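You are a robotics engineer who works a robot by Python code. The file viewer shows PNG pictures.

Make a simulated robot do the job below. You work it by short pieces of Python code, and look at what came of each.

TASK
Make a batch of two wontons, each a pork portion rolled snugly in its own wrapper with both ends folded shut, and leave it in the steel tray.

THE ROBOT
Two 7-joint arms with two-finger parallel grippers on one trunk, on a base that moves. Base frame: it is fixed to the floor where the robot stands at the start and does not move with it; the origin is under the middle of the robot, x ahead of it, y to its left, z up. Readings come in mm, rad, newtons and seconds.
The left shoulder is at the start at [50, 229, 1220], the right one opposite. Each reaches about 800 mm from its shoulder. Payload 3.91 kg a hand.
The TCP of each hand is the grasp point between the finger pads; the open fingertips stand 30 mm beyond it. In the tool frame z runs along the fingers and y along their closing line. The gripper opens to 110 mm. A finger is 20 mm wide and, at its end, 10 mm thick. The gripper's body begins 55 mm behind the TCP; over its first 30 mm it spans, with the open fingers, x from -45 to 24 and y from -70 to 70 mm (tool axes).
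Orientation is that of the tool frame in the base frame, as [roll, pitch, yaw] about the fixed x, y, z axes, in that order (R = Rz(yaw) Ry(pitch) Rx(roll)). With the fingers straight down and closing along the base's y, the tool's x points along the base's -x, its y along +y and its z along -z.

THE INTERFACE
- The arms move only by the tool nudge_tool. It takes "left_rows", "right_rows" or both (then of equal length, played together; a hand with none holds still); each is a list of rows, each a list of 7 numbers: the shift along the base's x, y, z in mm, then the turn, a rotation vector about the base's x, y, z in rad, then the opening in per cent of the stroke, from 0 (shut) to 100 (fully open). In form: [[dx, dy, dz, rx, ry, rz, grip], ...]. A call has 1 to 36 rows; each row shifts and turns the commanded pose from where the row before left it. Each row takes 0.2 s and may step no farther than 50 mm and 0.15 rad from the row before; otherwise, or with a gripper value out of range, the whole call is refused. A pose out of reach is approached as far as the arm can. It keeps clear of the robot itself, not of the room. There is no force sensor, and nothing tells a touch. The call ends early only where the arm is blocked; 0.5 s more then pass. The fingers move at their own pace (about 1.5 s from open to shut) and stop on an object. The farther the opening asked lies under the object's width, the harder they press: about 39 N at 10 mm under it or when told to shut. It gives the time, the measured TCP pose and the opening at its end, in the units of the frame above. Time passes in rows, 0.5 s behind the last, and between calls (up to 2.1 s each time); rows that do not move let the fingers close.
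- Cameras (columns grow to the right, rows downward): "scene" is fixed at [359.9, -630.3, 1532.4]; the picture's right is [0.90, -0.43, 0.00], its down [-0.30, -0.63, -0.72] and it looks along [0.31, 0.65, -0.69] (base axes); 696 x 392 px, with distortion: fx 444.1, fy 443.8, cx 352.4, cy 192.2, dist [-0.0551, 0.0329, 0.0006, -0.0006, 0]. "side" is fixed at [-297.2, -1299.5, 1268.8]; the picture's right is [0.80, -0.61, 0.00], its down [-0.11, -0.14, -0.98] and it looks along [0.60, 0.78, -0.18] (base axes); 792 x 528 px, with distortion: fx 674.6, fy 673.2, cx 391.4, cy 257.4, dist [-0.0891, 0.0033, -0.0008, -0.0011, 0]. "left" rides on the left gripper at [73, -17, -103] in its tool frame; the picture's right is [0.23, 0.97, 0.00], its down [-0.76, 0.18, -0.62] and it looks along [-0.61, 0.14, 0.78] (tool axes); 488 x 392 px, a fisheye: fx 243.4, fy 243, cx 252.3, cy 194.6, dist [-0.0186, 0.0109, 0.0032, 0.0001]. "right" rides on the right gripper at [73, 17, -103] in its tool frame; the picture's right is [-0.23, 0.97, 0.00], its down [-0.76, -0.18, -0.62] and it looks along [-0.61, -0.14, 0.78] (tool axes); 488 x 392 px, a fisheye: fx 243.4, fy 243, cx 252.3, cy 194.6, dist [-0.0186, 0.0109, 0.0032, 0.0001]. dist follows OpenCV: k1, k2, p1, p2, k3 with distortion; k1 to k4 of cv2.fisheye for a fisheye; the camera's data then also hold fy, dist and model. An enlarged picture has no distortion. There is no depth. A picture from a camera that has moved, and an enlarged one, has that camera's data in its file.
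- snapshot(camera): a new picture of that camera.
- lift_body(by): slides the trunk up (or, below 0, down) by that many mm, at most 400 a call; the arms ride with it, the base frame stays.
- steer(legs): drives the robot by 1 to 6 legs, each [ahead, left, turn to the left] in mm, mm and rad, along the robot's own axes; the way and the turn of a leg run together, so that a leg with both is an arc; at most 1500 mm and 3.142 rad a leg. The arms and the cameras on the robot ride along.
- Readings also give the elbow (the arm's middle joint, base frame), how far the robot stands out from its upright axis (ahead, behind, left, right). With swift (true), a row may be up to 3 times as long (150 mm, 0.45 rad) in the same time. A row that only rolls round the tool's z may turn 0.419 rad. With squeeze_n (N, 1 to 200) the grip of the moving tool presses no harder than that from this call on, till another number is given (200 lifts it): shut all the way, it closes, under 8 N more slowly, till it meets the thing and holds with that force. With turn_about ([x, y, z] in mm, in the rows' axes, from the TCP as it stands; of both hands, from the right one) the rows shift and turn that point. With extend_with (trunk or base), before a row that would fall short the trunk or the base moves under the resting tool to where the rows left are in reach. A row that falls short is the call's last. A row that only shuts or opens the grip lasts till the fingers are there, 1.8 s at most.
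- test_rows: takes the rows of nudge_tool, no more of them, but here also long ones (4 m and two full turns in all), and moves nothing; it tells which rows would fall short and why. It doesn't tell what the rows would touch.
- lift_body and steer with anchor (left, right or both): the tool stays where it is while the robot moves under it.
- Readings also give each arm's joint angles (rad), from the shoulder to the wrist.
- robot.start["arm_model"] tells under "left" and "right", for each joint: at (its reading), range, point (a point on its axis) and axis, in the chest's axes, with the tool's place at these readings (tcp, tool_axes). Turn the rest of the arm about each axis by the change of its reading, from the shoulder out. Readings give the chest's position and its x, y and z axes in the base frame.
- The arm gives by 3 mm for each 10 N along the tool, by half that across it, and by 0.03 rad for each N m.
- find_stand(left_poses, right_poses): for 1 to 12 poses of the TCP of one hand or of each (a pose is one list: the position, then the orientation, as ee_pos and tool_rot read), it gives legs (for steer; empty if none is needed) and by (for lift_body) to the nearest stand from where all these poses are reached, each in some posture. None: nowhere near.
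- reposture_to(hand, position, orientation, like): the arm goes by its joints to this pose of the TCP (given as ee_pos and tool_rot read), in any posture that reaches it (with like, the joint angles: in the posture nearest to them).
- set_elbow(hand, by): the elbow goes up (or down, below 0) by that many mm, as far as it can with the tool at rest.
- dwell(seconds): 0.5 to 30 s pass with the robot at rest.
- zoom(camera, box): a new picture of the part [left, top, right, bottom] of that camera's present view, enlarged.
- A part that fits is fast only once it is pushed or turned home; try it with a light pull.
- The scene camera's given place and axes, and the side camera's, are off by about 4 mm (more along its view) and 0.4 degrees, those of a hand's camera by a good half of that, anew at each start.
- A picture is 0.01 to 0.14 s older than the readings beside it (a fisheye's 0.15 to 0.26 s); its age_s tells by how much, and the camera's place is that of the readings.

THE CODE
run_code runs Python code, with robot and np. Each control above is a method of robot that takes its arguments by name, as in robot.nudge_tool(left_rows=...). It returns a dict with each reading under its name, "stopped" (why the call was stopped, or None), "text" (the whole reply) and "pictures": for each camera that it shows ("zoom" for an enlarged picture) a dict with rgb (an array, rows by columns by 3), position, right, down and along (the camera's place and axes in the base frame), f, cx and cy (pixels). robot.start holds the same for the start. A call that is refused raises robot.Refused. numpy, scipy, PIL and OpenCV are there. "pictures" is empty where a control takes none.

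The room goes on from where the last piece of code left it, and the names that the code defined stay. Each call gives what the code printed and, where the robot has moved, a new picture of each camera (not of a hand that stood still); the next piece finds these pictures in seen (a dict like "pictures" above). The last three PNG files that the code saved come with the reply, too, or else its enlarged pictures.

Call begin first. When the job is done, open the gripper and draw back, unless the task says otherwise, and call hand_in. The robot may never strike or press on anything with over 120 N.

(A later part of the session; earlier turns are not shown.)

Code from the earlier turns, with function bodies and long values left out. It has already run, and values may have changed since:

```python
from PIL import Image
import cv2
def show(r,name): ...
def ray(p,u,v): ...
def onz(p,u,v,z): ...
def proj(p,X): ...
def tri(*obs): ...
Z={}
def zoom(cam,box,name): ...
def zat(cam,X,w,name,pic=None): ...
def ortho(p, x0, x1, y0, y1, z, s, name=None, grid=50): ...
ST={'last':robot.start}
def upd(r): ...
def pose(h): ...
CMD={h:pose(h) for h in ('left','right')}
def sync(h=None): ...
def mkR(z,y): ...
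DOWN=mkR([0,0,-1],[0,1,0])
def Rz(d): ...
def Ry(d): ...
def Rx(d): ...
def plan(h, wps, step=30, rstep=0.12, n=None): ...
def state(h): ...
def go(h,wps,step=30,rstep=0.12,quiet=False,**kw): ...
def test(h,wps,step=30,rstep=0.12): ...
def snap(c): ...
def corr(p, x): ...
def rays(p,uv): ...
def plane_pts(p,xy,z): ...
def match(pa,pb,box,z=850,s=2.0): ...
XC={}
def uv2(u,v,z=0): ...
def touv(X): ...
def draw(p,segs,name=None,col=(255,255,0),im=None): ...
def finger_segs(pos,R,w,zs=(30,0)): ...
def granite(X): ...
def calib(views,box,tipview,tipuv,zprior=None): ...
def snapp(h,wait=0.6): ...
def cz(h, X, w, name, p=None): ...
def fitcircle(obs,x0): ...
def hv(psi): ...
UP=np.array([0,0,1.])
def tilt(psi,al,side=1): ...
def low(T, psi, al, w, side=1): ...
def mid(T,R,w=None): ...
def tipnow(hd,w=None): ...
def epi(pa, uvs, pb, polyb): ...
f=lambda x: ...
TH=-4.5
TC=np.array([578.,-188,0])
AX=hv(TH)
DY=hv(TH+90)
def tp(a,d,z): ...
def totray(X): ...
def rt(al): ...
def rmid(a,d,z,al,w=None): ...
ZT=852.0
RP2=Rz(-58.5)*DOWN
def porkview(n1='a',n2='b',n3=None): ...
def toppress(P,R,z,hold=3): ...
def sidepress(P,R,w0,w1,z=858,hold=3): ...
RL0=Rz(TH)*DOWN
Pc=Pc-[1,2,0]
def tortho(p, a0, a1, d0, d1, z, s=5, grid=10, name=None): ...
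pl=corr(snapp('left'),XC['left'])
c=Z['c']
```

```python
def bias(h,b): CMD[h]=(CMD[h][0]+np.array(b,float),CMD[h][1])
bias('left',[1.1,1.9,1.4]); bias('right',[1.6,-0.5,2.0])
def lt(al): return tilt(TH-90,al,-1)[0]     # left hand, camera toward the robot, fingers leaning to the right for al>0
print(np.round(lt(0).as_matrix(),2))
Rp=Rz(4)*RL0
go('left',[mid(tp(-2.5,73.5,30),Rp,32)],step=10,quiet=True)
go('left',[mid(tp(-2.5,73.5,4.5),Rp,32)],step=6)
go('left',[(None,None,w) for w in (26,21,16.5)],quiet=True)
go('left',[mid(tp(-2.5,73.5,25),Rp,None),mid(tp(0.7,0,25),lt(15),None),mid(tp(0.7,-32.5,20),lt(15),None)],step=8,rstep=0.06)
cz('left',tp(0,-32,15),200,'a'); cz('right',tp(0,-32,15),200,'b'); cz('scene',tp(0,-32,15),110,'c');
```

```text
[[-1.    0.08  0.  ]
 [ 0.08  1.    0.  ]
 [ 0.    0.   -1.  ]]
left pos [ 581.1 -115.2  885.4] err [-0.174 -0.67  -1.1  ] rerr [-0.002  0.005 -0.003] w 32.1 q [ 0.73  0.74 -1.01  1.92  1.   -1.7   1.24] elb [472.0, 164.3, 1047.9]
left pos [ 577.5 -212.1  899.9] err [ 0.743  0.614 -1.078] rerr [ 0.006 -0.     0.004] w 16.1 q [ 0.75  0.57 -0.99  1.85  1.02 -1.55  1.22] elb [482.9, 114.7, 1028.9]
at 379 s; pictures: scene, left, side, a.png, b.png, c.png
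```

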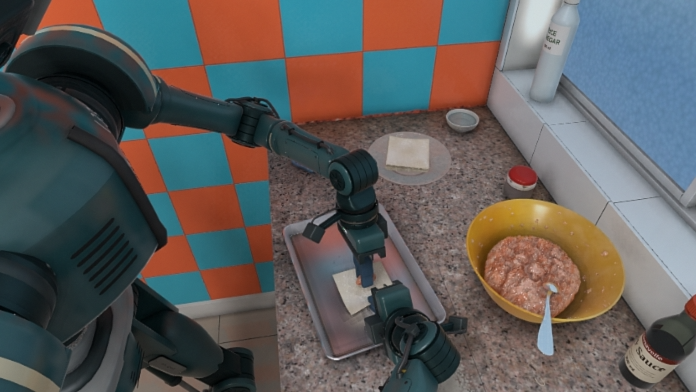

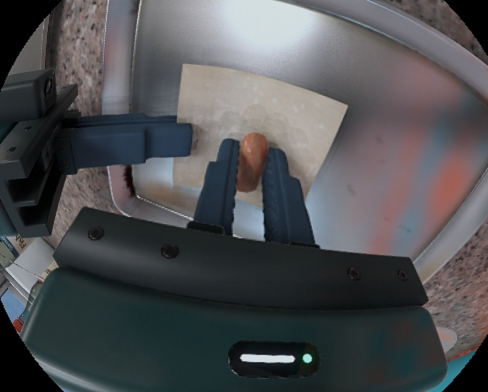

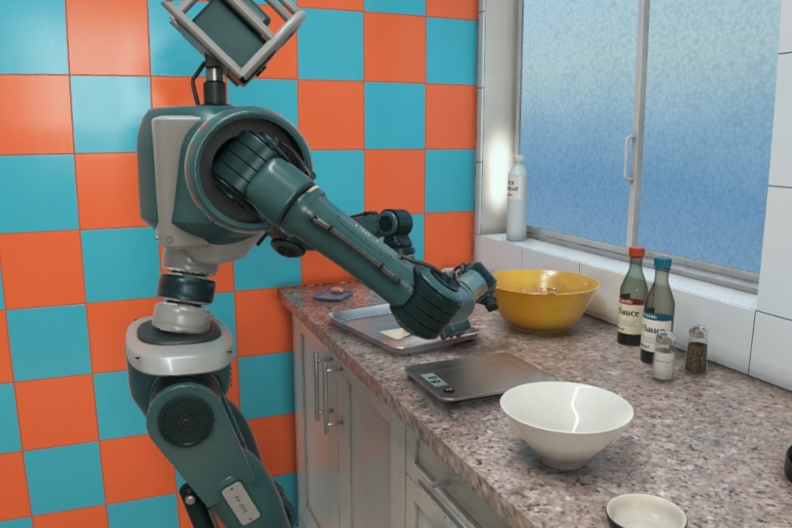

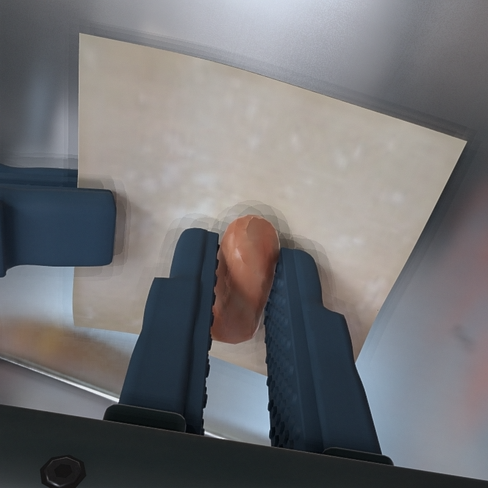

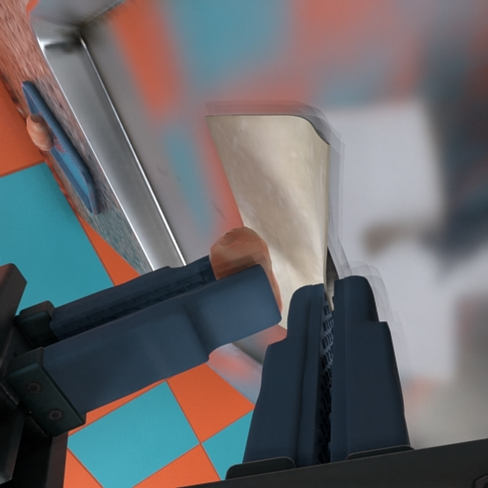

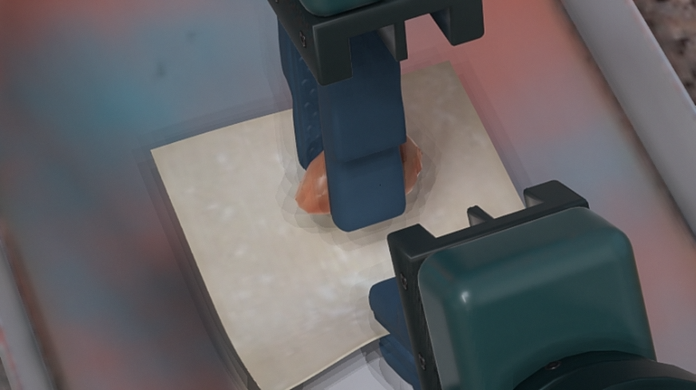

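```python
go('left',[mid(tp(0,-33,8.7),lt(15),None)],step=3); print(totray(tipnow('left')[0]))
go('left',[mid(tp(0,-33,9.7),lt(15),28)],quiet=True)
go('left',[mid(tp(0,-25,40),lt(15),28),mid(tp(-5,10,45),lt(15),90)],step=8)
a=cz('left',tp(0,-32,10),220,'a'); b=cz('right',tp(0,-32,10),200,'b'); c=cz('scene',tp(0,-32,10),110,'c');
```

```text
left pos [ 577.1 -214.   889.7] err [ 1.08  -0.842  0.022] rerr [ 0.005 -0.     0.003] w 16.1 q [ 0.74  0.56 -1.    1.83  1.01 -1.52  1.21] elb [477.4, 116.9, 1030.3]
[  1.188 -41.39   10.725]
left pos [ 574.7 -169.4  926.7] err [0.291 0.498 0.722] rerr [-0.002 -0.002  0.003] w 89.8 q [ 0.73  0.7  -0.91  1.97  1.11 -1.58  1.21] elb [473.7, 155.2, 1045.3]
at 385 s; pictures: scene, left, side, a.png, b.png, c.png
```

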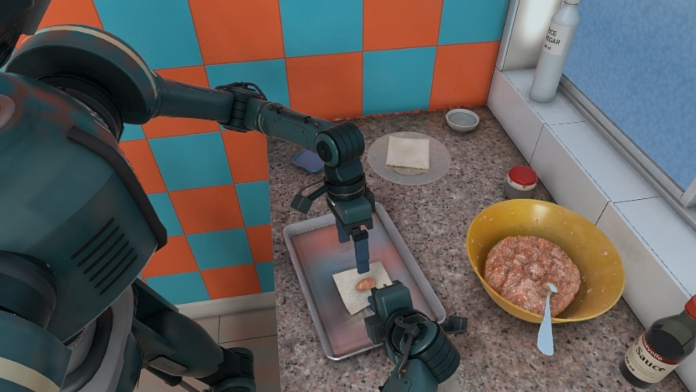

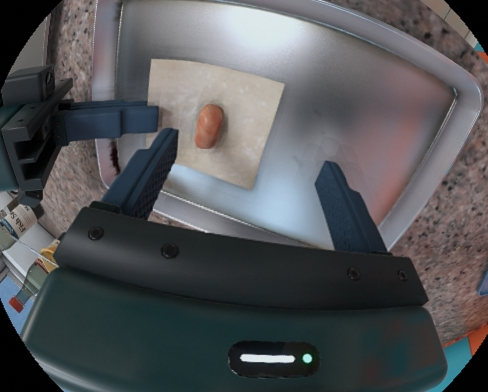

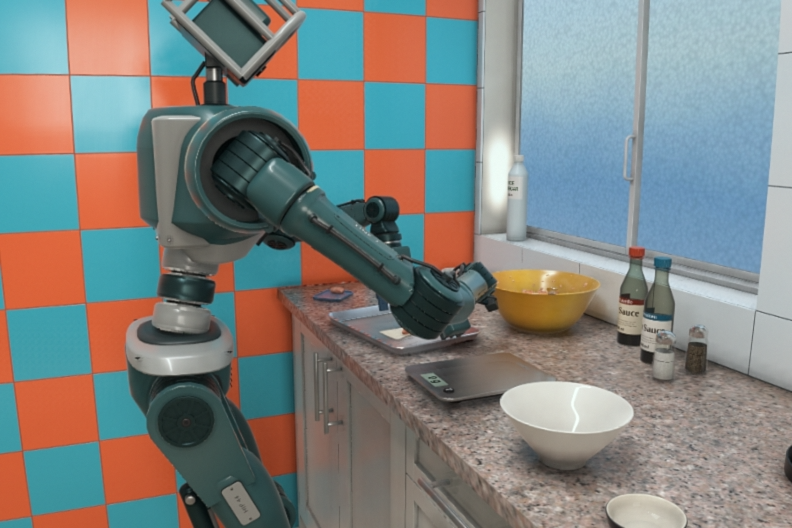

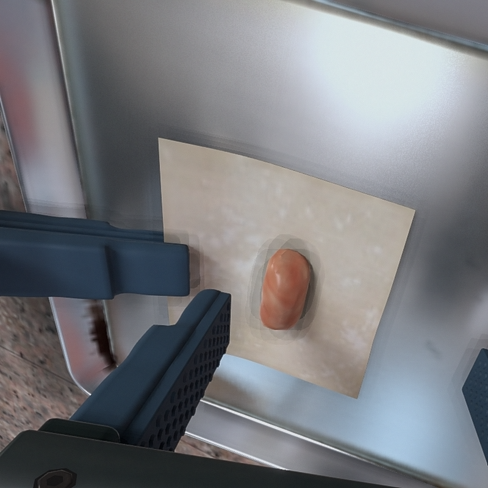

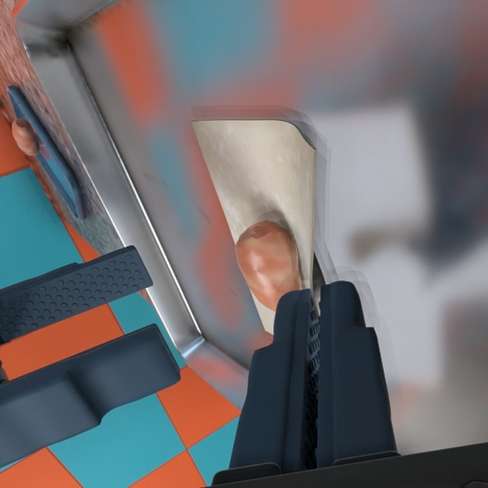

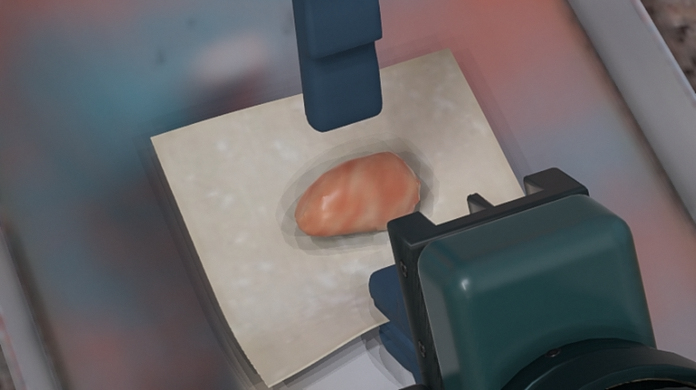

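```python
X,e=tri((a,287,289),(c,358,194),(b,268,262)); print(totray(X),e)
print([totray(onz(a,*uv,863)) for uv in [(290,249),(281,330),(262,290),(312,288)]])
print([totray(onz(a,*uv,853)) for uv in [(414,210),(357,398)]])
CAML=np.array([73,-17,-103.]); CAMR=np.array([73,17,-103.])
def obs(cam,target,xhint,off=15,h='left',w=100):
    v=np.array(target,float)-cam; v/=np.linalg.norm(v)
    x=np.array(xhint,float); x=x-v*(x@v); x/=np.linalg.norm(x)
    o=np.radians(off); z=v*np.cos(o)+x*np.sin(o); xx=x*np.cos(o)-v*np.sin(o)
    R=mkR(z,np.cross(z,xx))
    return (np.array(cam)-R.apply(CAML if h=='left' else CAMR),R,w)
for cam,xh,off in [(tp(-215,-15,115),-DY,18),(tp(-200,-15,125),-DY-0.6*UP,20),(tp(-200,-15,125),-DY-1.5*UP,20)]:
    o=obs(cam,tp(0,-32,12),xh,off); print(totray(o[0]),totray(o[0]+o[1].apply([0,0,30])),totray(o[0]+o[1].apply([0,0,-190])))
    test('left',[(tp(-30,80,120),None,100),o],step=40,rstep=0.14)
```

```text
[  2.53  -31.13    6.252] [2.1, 0.6, 1.6]
[array([-19.613, -30.95 ,  11.   ]), array([ 19.473, -30.304,  11.   ]), array([  2.686, -41.812,  11.   ]), array([ -6.166, -18.589,  11.   ])]
[array([-46.682,  14.077,   1.   ]), array([50.033, 13.701,  1.   ])]
[-111.52    13.931   46.576] [-86.449   2.655  34.565] [-270.306   85.348  122.645]
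15 left hand would fall short: row 15 (row 15: the arm would meet the robot's body; short by 11.0 mm and 0.122 rad; no clear posture reaches the last pose from here; it does with the base -71.0 mm ahead and 71.0 to the left; it does with the tool turned by [-0.105, 0.0, -0.244] rad about the base axes; with extend_with the robot looks for a place from which the rows are in reach)
[-91.5    13.354  64.578] [-69.987   2.253  46.86 ] [-227.75    83.662  176.795]
11 every row is in reach
[-83.728   9.239  78.953] [-63.729   1.169  58.098] [-210.388   60.349  211.032]
9 every row is in reach
at 385 s; pictures: scene, side
```

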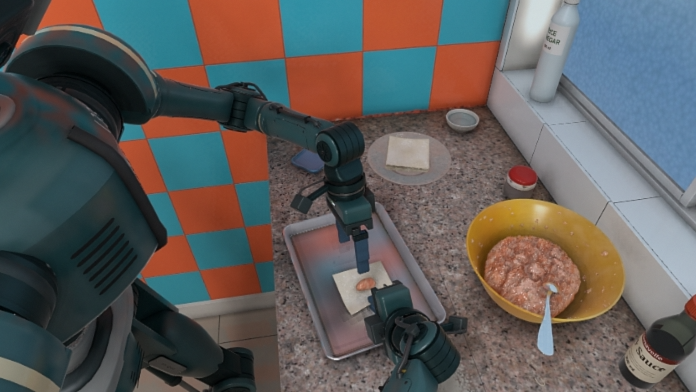

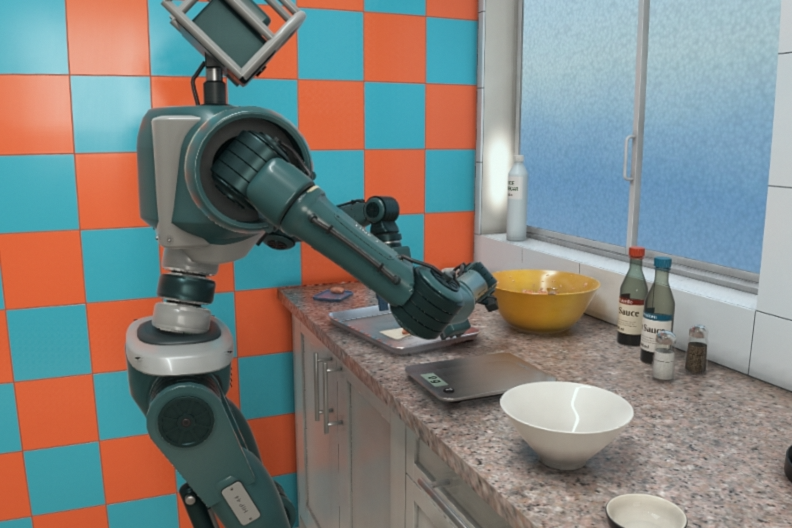

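```python
OB=obs(tp(-205,-20,120),tp(0,-32,12),-DY-0.5*UP,8,w=0); print(totray(OB[0]+OB[1].apply([0,0,30])))
wp=[(tp(-30,60,130),None,0),OB]
test('left',wp,step=30,rstep=0.12)
go('left',wp,step=25,rstep=0.12)
def inv(th,dp=-30.5,zp=11.5,R=11.5,s=45):
    t=np.radians(th); L=s-R*t
    return dp-R*np.sin(t)-L*np.cos(t), zp-R*np.cos(t)+L*np.sin(t)
wp=[rmid(1.5,*inv(th),max(90-th,-35),0) for th in (40,60,80,100,120,140,160,175)]
test('right',wp,step=10,rstep=0.1)
cz('left',tp(0,-35,15),130,'a');
```

```text
[-74.066  28.616  58.357]
15 left hand would fall short: row 10, 11, 12, 13, 14, 15 (row 10: joint 4 at its end (1 is at the shoulder); short by 7.0 mm and 0.105 rad; another posture of the arm reaches the last pose; with extend_with the robot looks for a place from which the rows are in reach)
left pos [ 518.2 -136.6  952. ] err [36.574  9.754 26.396] rerr [ 0.265  0.305 -0.501] w 0.0 q [ 0.31  0.92 -0.81  2.51  0.44 -1.37  1.9 ] elb [394.6, 230.0, 1037.0]
21 right hand would fall short: row 19, 20 (row 19: joint 2 at its end (1 is at the shoulder); short by 9.0 mm and 0.087 rad; no clear posture reaches the last pose from here; it does with the base 0.0 mm ahead and 100.0 to the left; it does with the tool turned by [0.262, -0.017, 0.0] rad about the base axes; with extend_with the robot looks for a place from which the rows are in reach)
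at 388 s; pictures: scene, left, side, a.png
```

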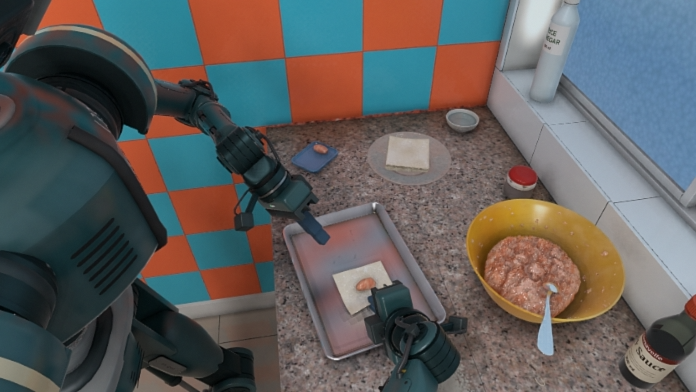

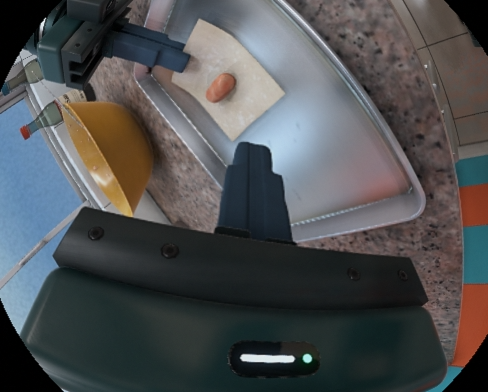

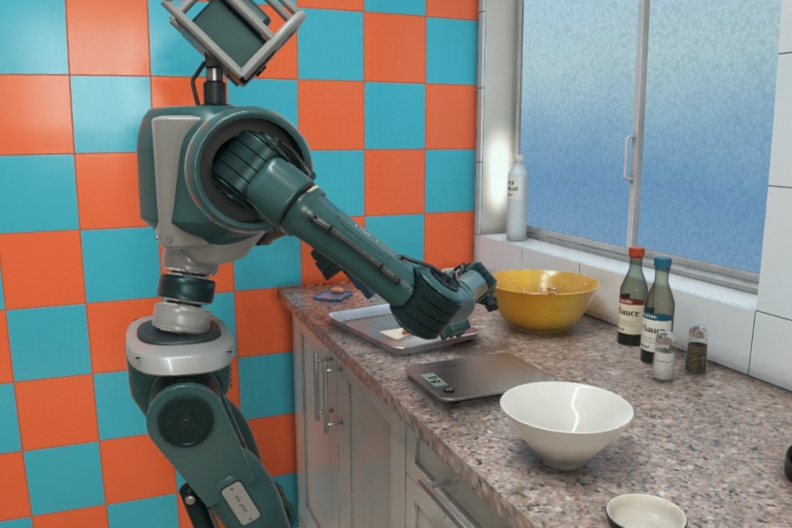

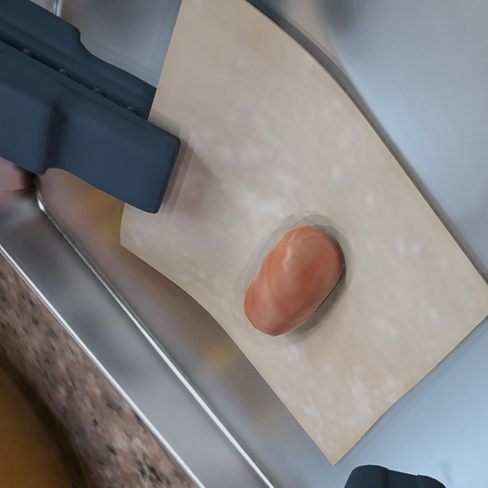

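```python
sync('left')
def reach(h,wps,step=30,rstep=0.12):
    rows,end,g=plan(h,wps,step,rstep)
    if len(rows)>36: rows,end,g=plan(h,wps,1e3,0.3)
    t=robot.test_rows(**{h+'_rows':rows[:36]})['text']
    return ('every row is in reach' in t),t
_go=go
def go(h,wps,step=30,rstep=0.12,quiet=False,check=True,**kw):
    if check and any(w[0] is not None for w in wps):
        ok,t=reach(h,wps,step,rstep)
        if not ok: raise RuntimeError(t)
    ok=_go(h,wps,step,rstep,quiet,**kw)
    if not ok: raise RuntimeError('blocked')
    p,R=pose(h)
    if np.linalg.norm(p-CMD[h][0])>7 or (R*CMD[h][1].inv()).magnitude()>0.05:
        print(ST['last']['text']); sync(h); raise RuntimeError('fell short')
    return True
go('right',[rmid(1.5,-105,18,45,0)],step=4,rstep=0.05)
for cam,xh,off in [(tp(-195,-55,110),-DY-0.5*UP,8),(tp(-195,-55,110),-DY-1.2*UP,8),(tp(-185,-55,115),-DY-0.5*UP,12),(tp(-175,-55,105),-DY-0.8*UP,10)]:
    o=obs(cam,tp(0,-60,12),xh,off,w=0); print(totray(o[0]+o[1].apply([0,0,30])),totray(o[0]+o[1].apply([0,0,-190])),reach('left',[o]))
```

```text
right pos [ 568.4 -313.3  890. ] err [-1.193  0.642 -1.213] rerr [-0.    -0.005 -0.   ] w 1.8 q [ 0.91  0.51 -1.23  1.5  -1.47  1.04  0.5 ] elb [305.7, -611.5, 1052.0]
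[-64.197  -2.241  51.57 ] [-252.6     30.672  160.295] (False, 'left hand would fall short: row 1 (row 1: joint 4 at its end (1 is at the shoulder); short by 5.0 mm and 0.052 rad; another posture of the arm reaches the last pose; with extend_with the robot looks for a place from which the rows are in reach)')
[-54.681  -9.326  70.867] [-238.75    16.4    188.581] (False, 'left hand would fall short: row 1 (row 1: joint 4 at its end (1 is at the shoulder); short by 6.0 mm and 0.052 rad; another posture of the arm reaches the last pose; with extend_with the robot looks for a place from which the rows are in reach)')
[-56.15  -11.548  45.598] [-234.298   35.395  165.847] (True, 'every row is in reach')
[-40.276  -9.043  49.824] [-220.43    27.511  170.689] (True, 'every row is in reach')
at 390 s; pictures: scene, right, side
```

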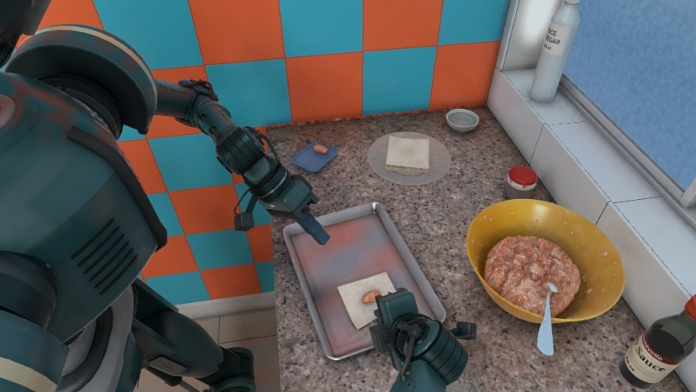

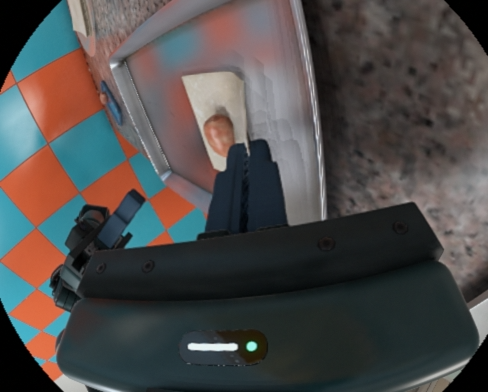

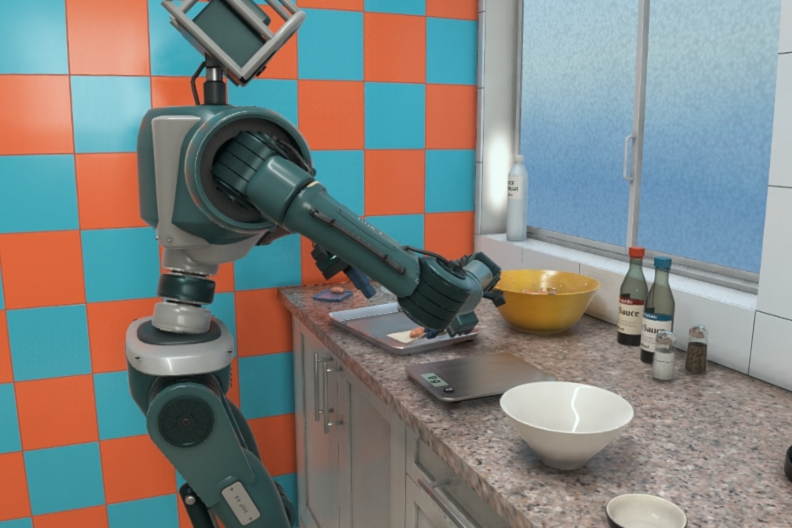

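```python
for cam,xh,off in [(tp(-195,-62,110),-DY-0.4*UP,12),(tp(-190,-62,110),-DY-0.4*UP,12),(tp(-185,-55,115),-DY-0.5*UP,12)]:
    OB=obs(cam,tp(0,-60,12),xh,off,w=0); ok,t=reach('left',[OB],20,0.1); print(totray(OB[0]+OB[1].apply([0,0,30])),t)
    if ok: break
go('left',[OB],20,0.1)
def upright(p,X,w,size=(700,500),name=None):
    # re-aim a picture as a level pinhole view at X, w mm across
    o=np.array(p['position']); v=np.array(X)-o; D=np.linalg.norm(v); v/=D
    r=np.cross(v,UP); r/=np.linalg.norm(r); dn=np.cross(v,r); f=size[0]*D/w
    q=dict(position=o,right=r,down=dn,along=v,f=f,cx=size[0]/2,cy=size[1]/2)
    U,Vv=np.meshgrid(np.arange(size[0]),np.arange(size[1]))
    P=o+(((U-q['cx'])/f).reshape(-1,1)*r+((Vv-q['cy'])/f).reshape(-1,1)*dn+v)*D
    uv=proj(p,P).astype(np.float32).reshape(size[1],size[0],2)
    q['rgb']=cv2.remap(p['rgb'],uv[...,0],uv[...,1],cv2.INTER_CUBIC)
    if name: Image.fromarray(q['rgb']).save(name+'.png'); Z[name]=q
    return q
def view(h,X,w=130,name=None,size=(600,450),wait=0.5):
    p=snapp(h,wait); D=np.linalg.norm(np.array(X)-p['position'])
    box=np.clip(w*1.25/D*p['f']*1.12,50,380)
    z=cz(h,X,box,'tmp',p)
    import os; os.remove('tmp.png')
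    return upright(z,X,w,size,name)
def sheet(ims,name,cols=2):
    ims=[i['rgb'] if isinstance(i,dict) else i for i in ims]
    while len(ims)%cols: ims.append(ims[0]*0)
    Image.fromarray(np.vstack([np.hstack(ims[i:i+cols]) for i in range(0,len(ims),cols)])).save(name+'.png')
F=tp(0,-60,15); ims=[view('left',F)]
def inv(th,dp=-60.5,zp=11.5,R=11.5,s=44.5):
    t=np.radians(th); L=s-R*t
    return dp-R*np.sin(t)-L*np.cos(t), zp-R*np.cos(t)+L*np.sin(t)
for ths in [(40,60,80),(100,120,135),(150,165,180)]:
    go('right',[rmid(1.5,*inv(th),np.clip(90-th,-30,45),0) for th in ths],step=4,rstep=0.08)
    ims.append(view('left',F))
sheet(ims,'a')
sheet([view('right',F)],'b',1)
```

```text
[-66.175 -13.75   43.795] every row is in reach
left pos [ 487.5 -188.9  911. ] err [1.358 0.04  0.132] rerr [ 0.003  0.    -0.003] w 0.0 q [ 0.04  0.54 -1.13  2.33 -0.7  -1.43  2.5 ] elb [314.9, 155.5, 946.8]
right pos [ 573.5 -269.8  919. ] err [ 0.436  0.039 -0.058] rerr [-0.004 -0.008 -0.   ] w 1.8 q [ 1.23  0.22 -1.5   1.52 -1.83  1.4   1.08] elb [393.5, -545.1, 1118.3]
right pos [ 576.2 -230.   910.8] err [-0.053 -0.684  0.881] rerr [-0.002 -0.007 -0.002] w 1.8 q [ 1.32 -0.33 -1.78  1.   -1.92  1.82  1.16] elb [430.1, -382.6, 1147.2]
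right pos [ 577.  -226.3  901. ] err [ 0.418 -1.168  0.019] rerr [-0.002 -0.003 -0.001] w 1.8 q [ 1.3  -0.35 -1.8   0.96 -1.92  1.8   1.15] elb [424.1, -373.4, 1137.5]
at 402 s; pictures: scene, right, left, side, a.png, b.png
```

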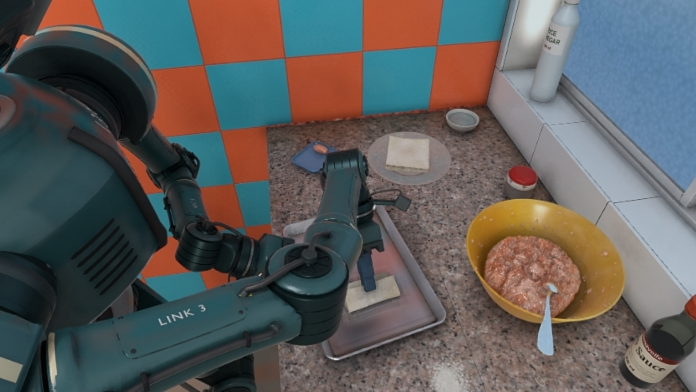

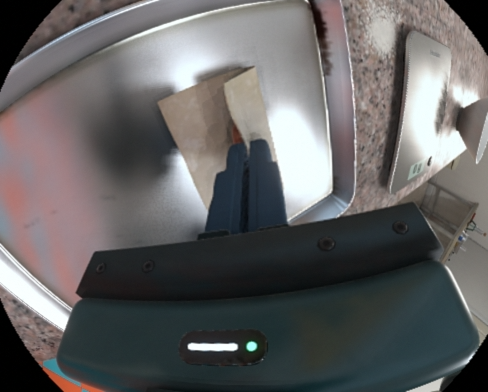

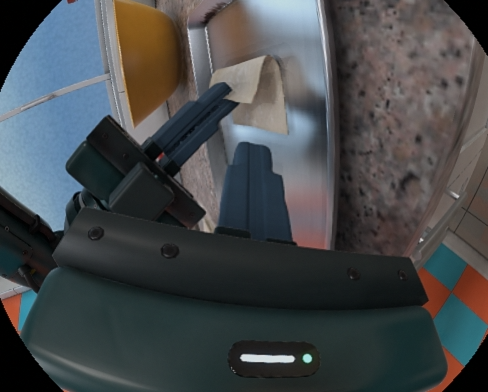

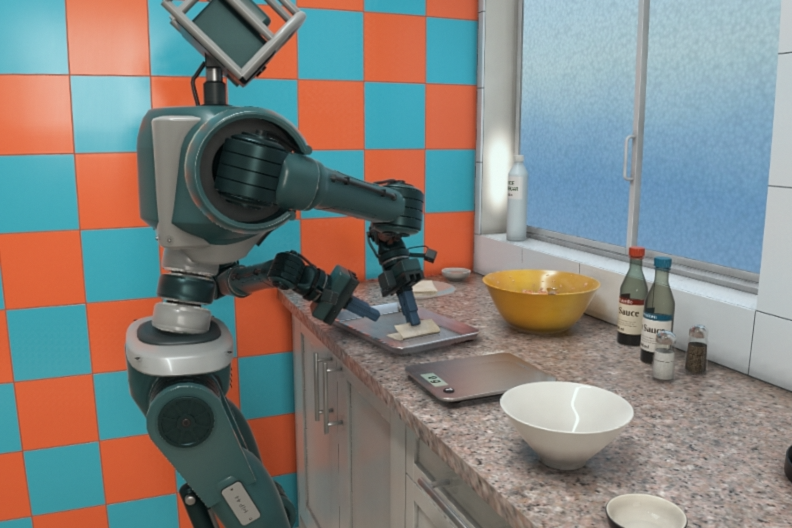

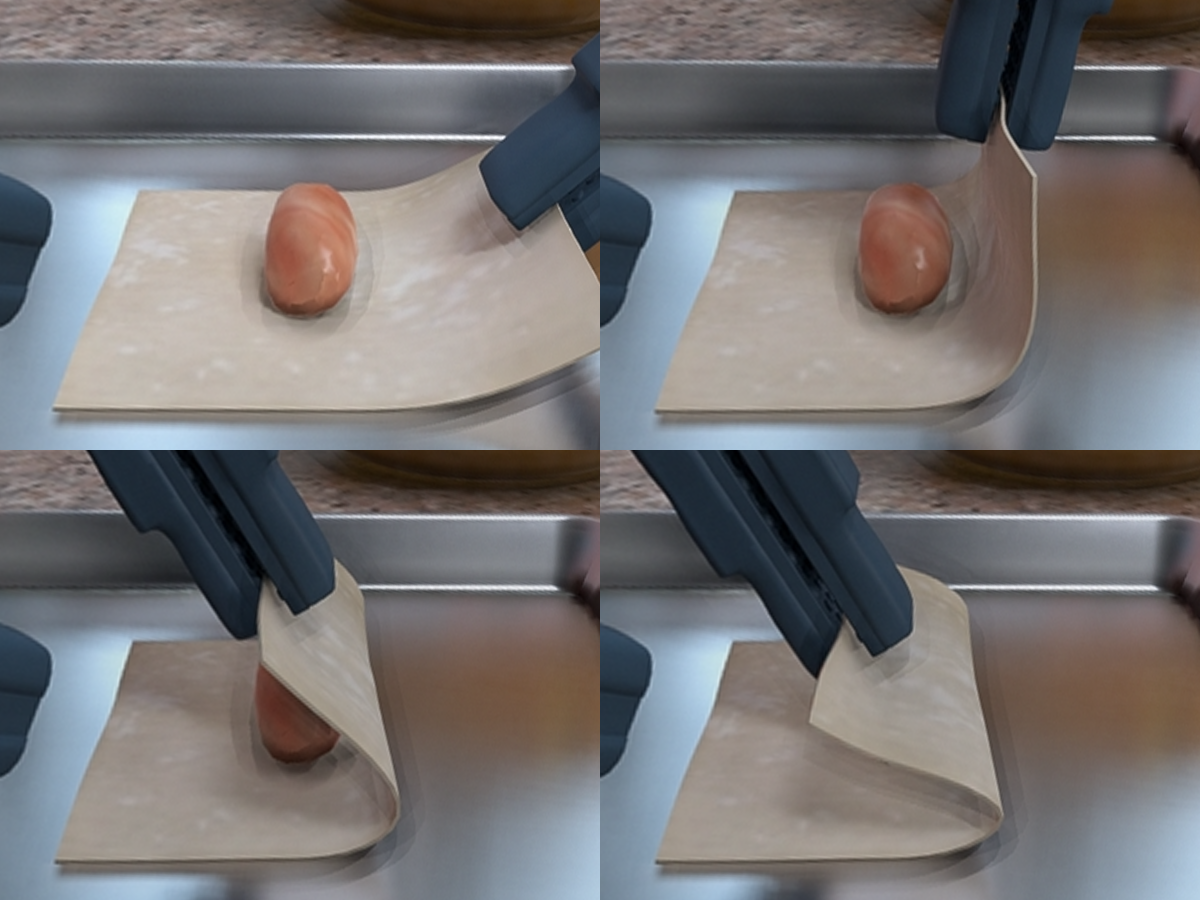

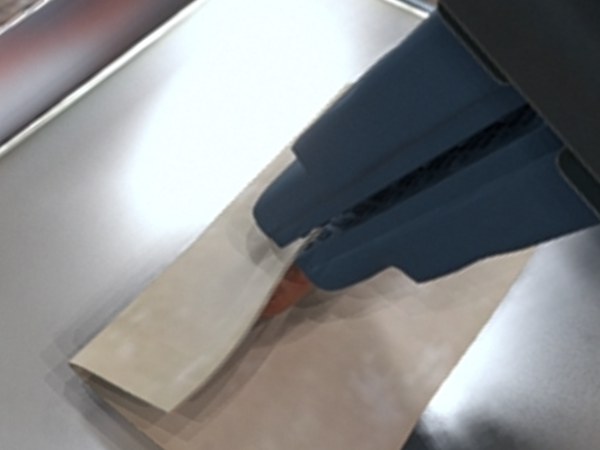

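```python
def rrear(a,d,z,al,w):
    # right hand: rear finger's pad tip edge at (a,d,z)
    return low(tp(a,d,z),TH+90,al,w,-1)
d0,z0=inv(180); print(d0,z0)
go('right',[rrear(1.5,d0-0.8,z0+0.5,-30,w) for w in (7,13,20)],squeeze_n=200)
ims=[view('left',F)]
go('right',[rrear(1.5,d0-5,z0+4,-15,20),rrear(1.5,d0-8,z0+5,0,26)],step=3,rstep=0.06)
ims.append(view('left',F)); ims.append(view('right',F))
sheet(ims,'a')
```

```text
-52.12831551628262 23.0
right pos [ 577.7 -216.5  895.1] err [ 0.501  0.796 -1.381] rerr [-0.002 -0.006 -0.001] w 20.1 q [ 1.29 -0.38 -1.8   0.9  -1.93  1.79  1.14] elb [421.9, -362.7, 1139.1]
right pos [ 575.7 -235.4  909.4] err [-0.098 -0.299 -0.6  ] rerr [-0.002 -0.008 -0.002] w 26.5 q [ 1.27  0.03 -1.58  1.38 -1.87  1.49  1.16] elb [416.4, -488.7, 1125.1]
at 406 s; pictures: scene, right, side, a.png
```

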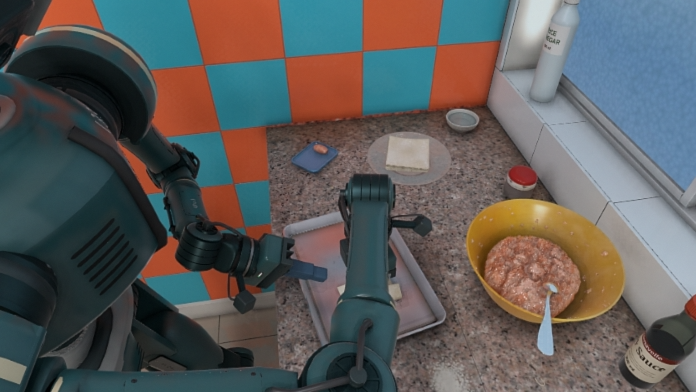

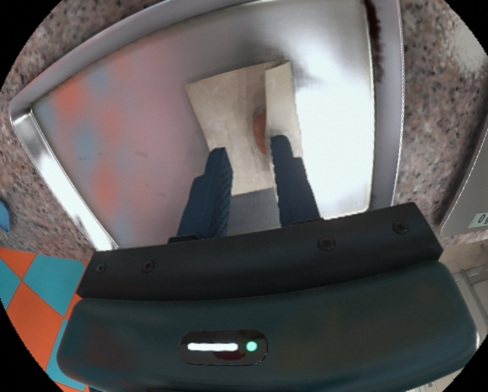

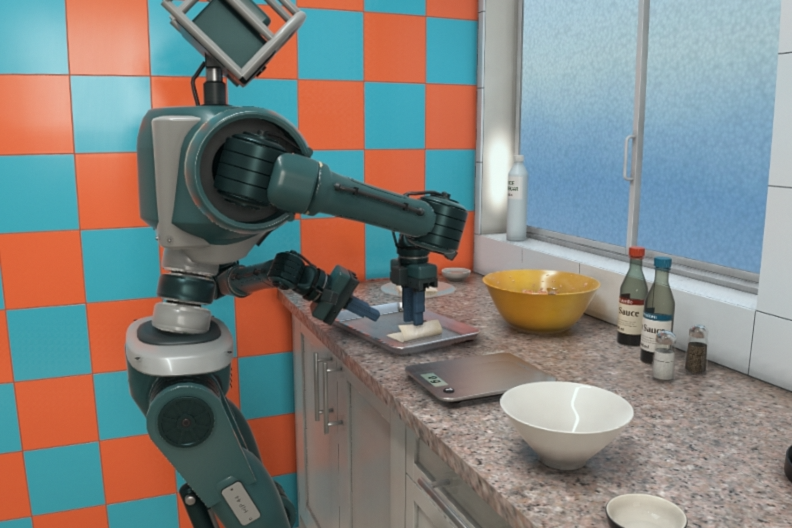

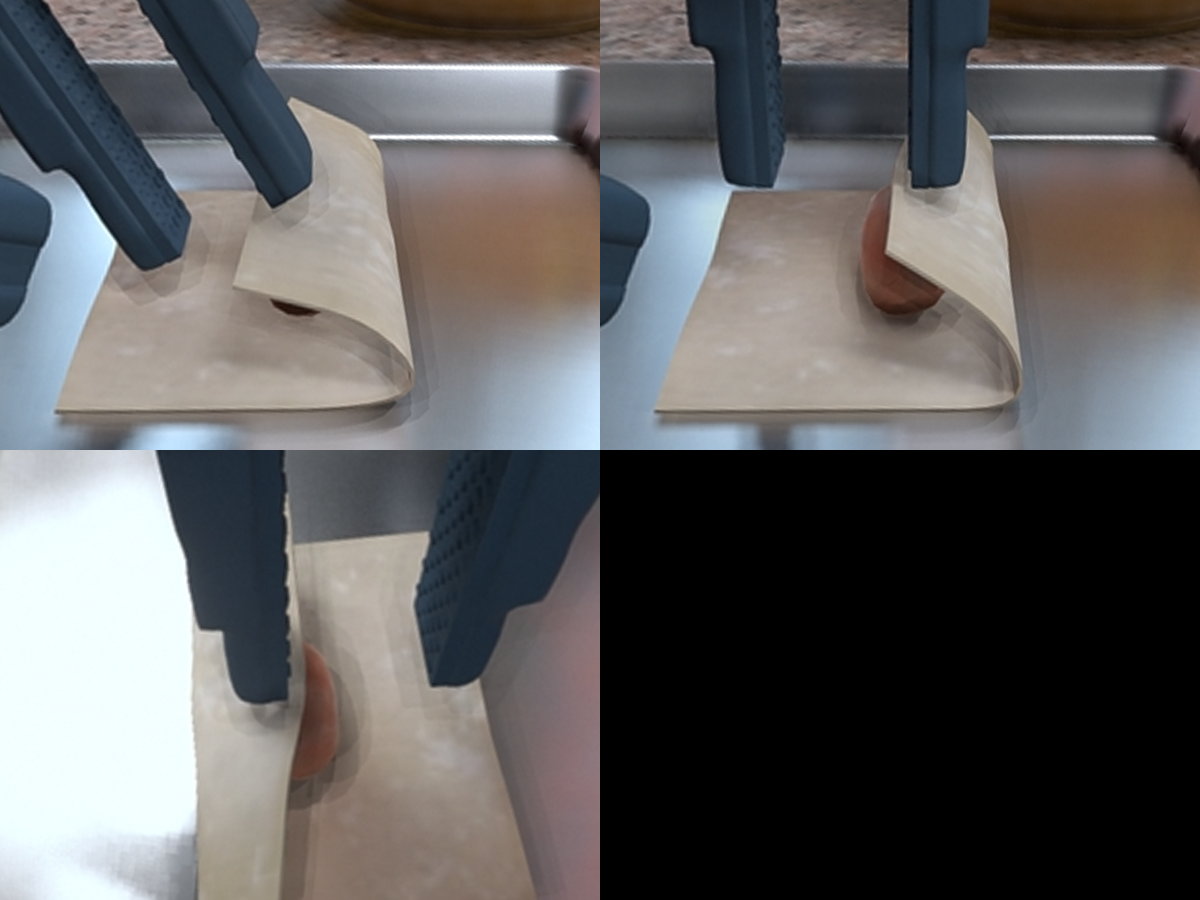

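```python
ims=[]
for d,z in [(-68,30),(-77,30),(-86,30)]:
    go('right',[rrear(1.5,d,z,0,40)],step=3,quiet=True)
    ims.append(view('left',F))
upd(robot.dwell(seconds=3))
ims.append(view('left',F))
sheet(ims,'a')
```

```text
at 414 s; pictures: scene, right, side, a.png
```

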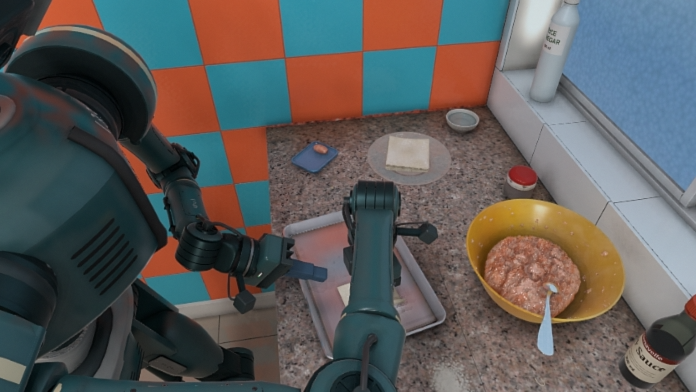

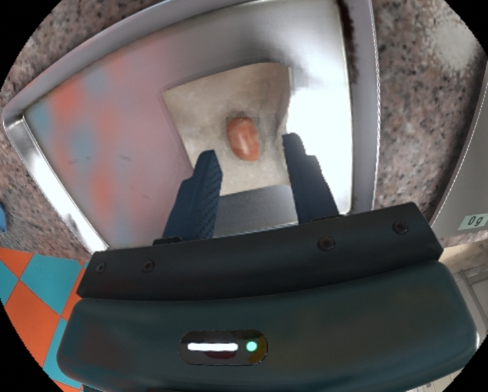

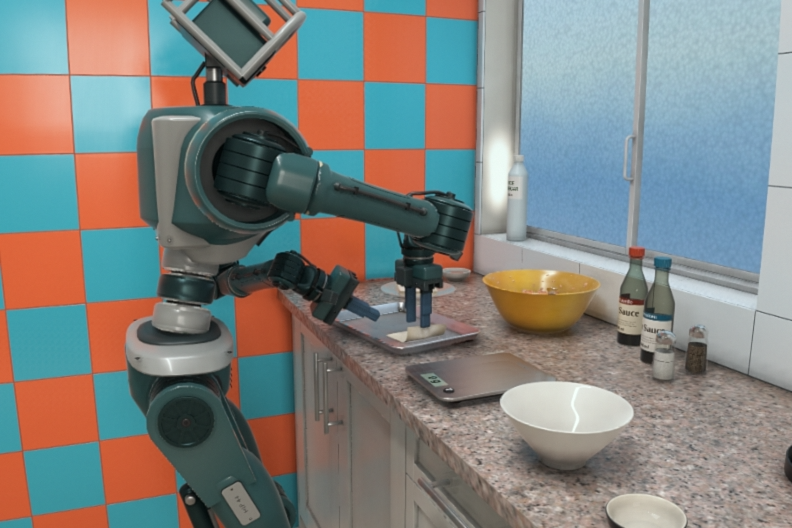

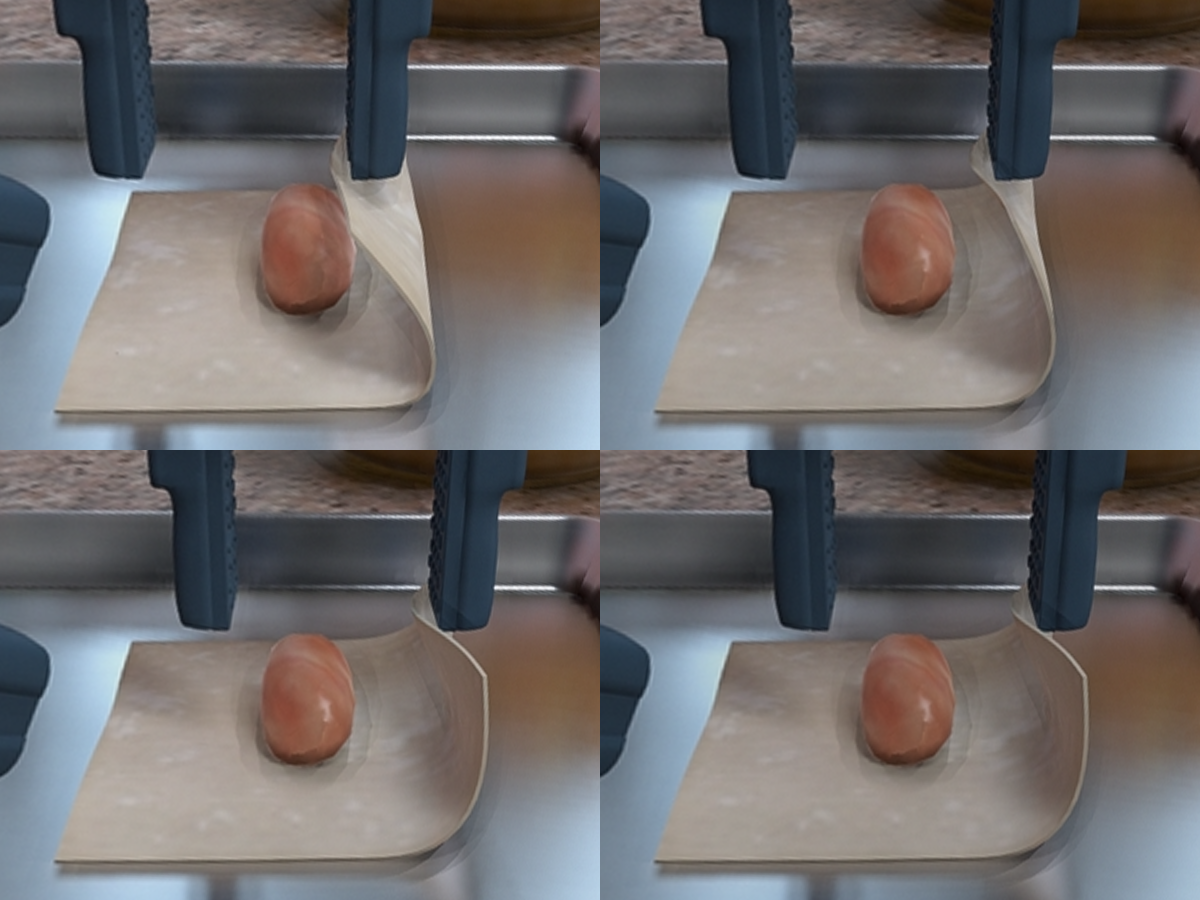

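```python
ims=[]
go('right',[rrear(1.5,-86,27,0,40),rrear(1.5,-75,27,0,40),rrear(1.5,-65,26,0,40),rrear(1.5,-56,24,0,40)],step=3)
ims.append(view('left',F))
go('right',[rrear(1.5,-54.5,18.5,0,40)],step=2); upd(robot.dwell(seconds=2))
ims.append(view('left',F))
go('right',[rrear(1.5,-56,26,0,40)],step=2)
ims.append(view('left',F))
go('right',[rrear(1.5,-64,30,0,40)],step=2)
ims.append(view('left',F))
sheet(ims,'a')
```

```text
right pos [ 576.3 -224.1  904.5] err [-0.371 -0.093 -1.5  ] rerr [-0.004 -0.008 -0.002] w 40.3 q [ 1.26 -0.01 -1.59  1.34 -1.87  1.48  1.16] elb [418.9, -481.7, 1126.8]
right pos [ 577.1 -223.6  900. ] err [ 0.311 -1.089 -0.5  ] rerr [-0.004 -0.008 -0.002] w 40.3 q [ 1.25 -0.01 -1.6   1.33 -1.88  1.48  1.16] elb [418.6, -477.1, 1124.1]
right pos [ 576.8 -225.9  908. ] err [ 0.129 -1.893  0.   ] rerr [-0.004 -0.008 -0.002] w 40.3 q [ 1.27 -0.01 -1.59  1.35 -1.87  1.49  1.17] elb [418.9, -481.2, 1126.4]
right pos [ 575.8 -233.   912. ] err [-0.243 -1.018  0.   ] rerr [-0.002 -0.008 -0.002] w 40.3 q [ 1.27  0.02 -1.58  1.37 -1.87  1.5   1.16] elb [416.3, -485.1, 1130.8]
at 424 s; pictures: scene, right, side, a.png
```

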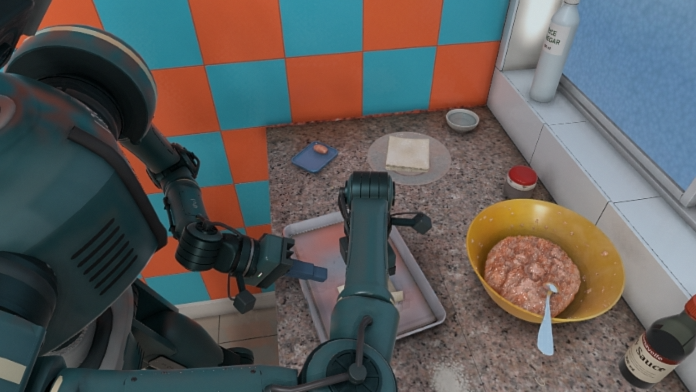

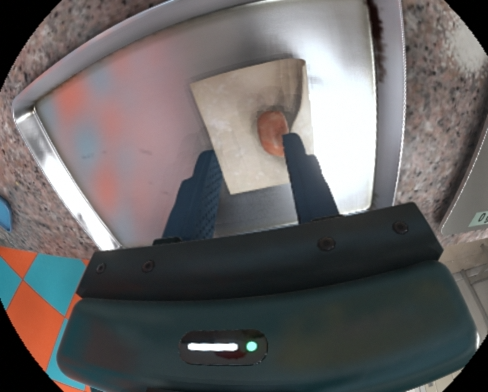

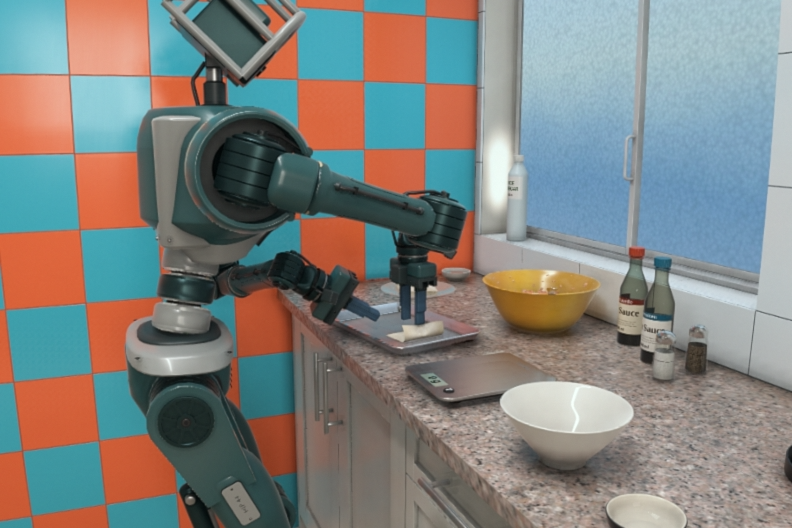

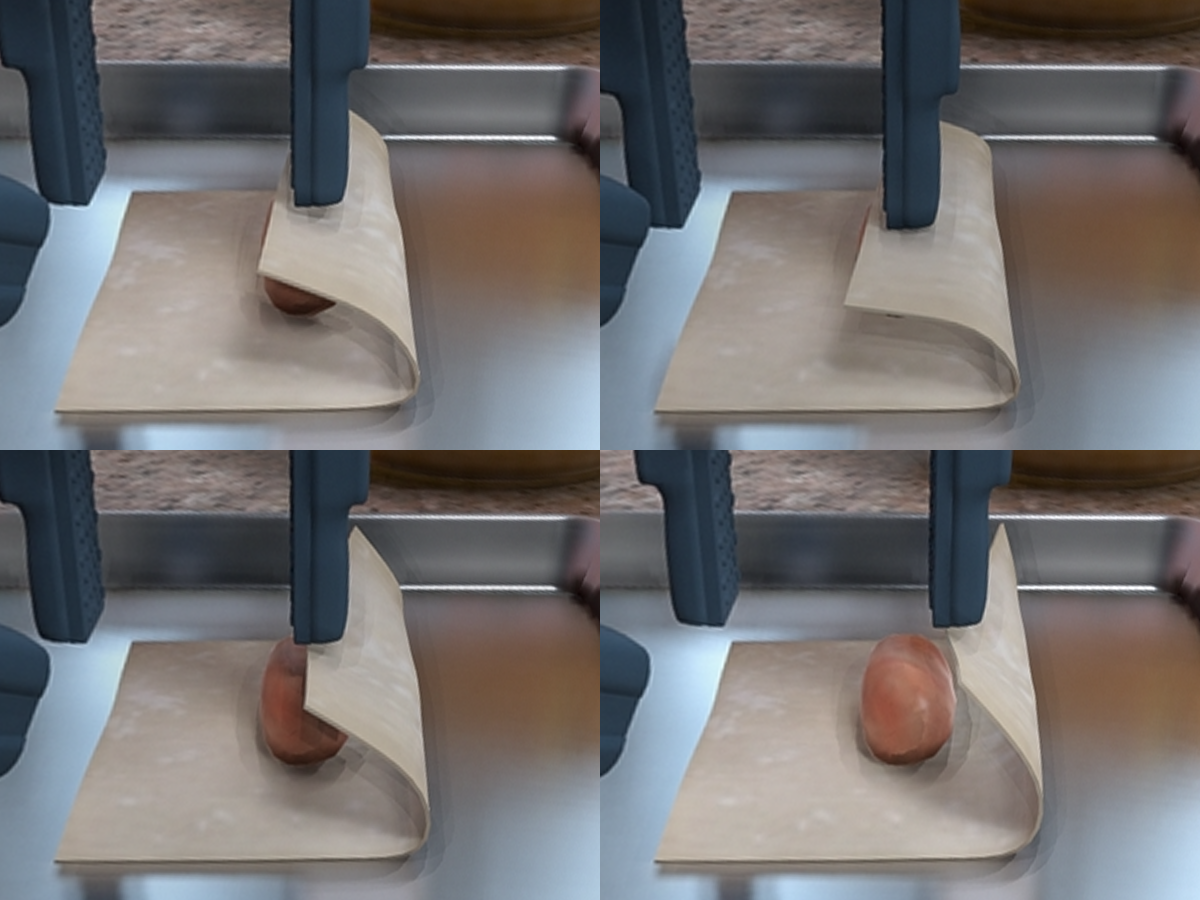

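```python
ims=[]
go('right',[rrear(1.5,-66,29,0,40),rrear(1.5,-61,25,0,40)],step=2,quiet=True)
go('right',[rrear(1.5,-61,25,0,w) for w in (30,20,10,0)],quiet=True)
ims.append(view('left',F))
sheet(ims,'a',1)
```

```text
at 427 s; pictures: scene, right, side, a.png
```

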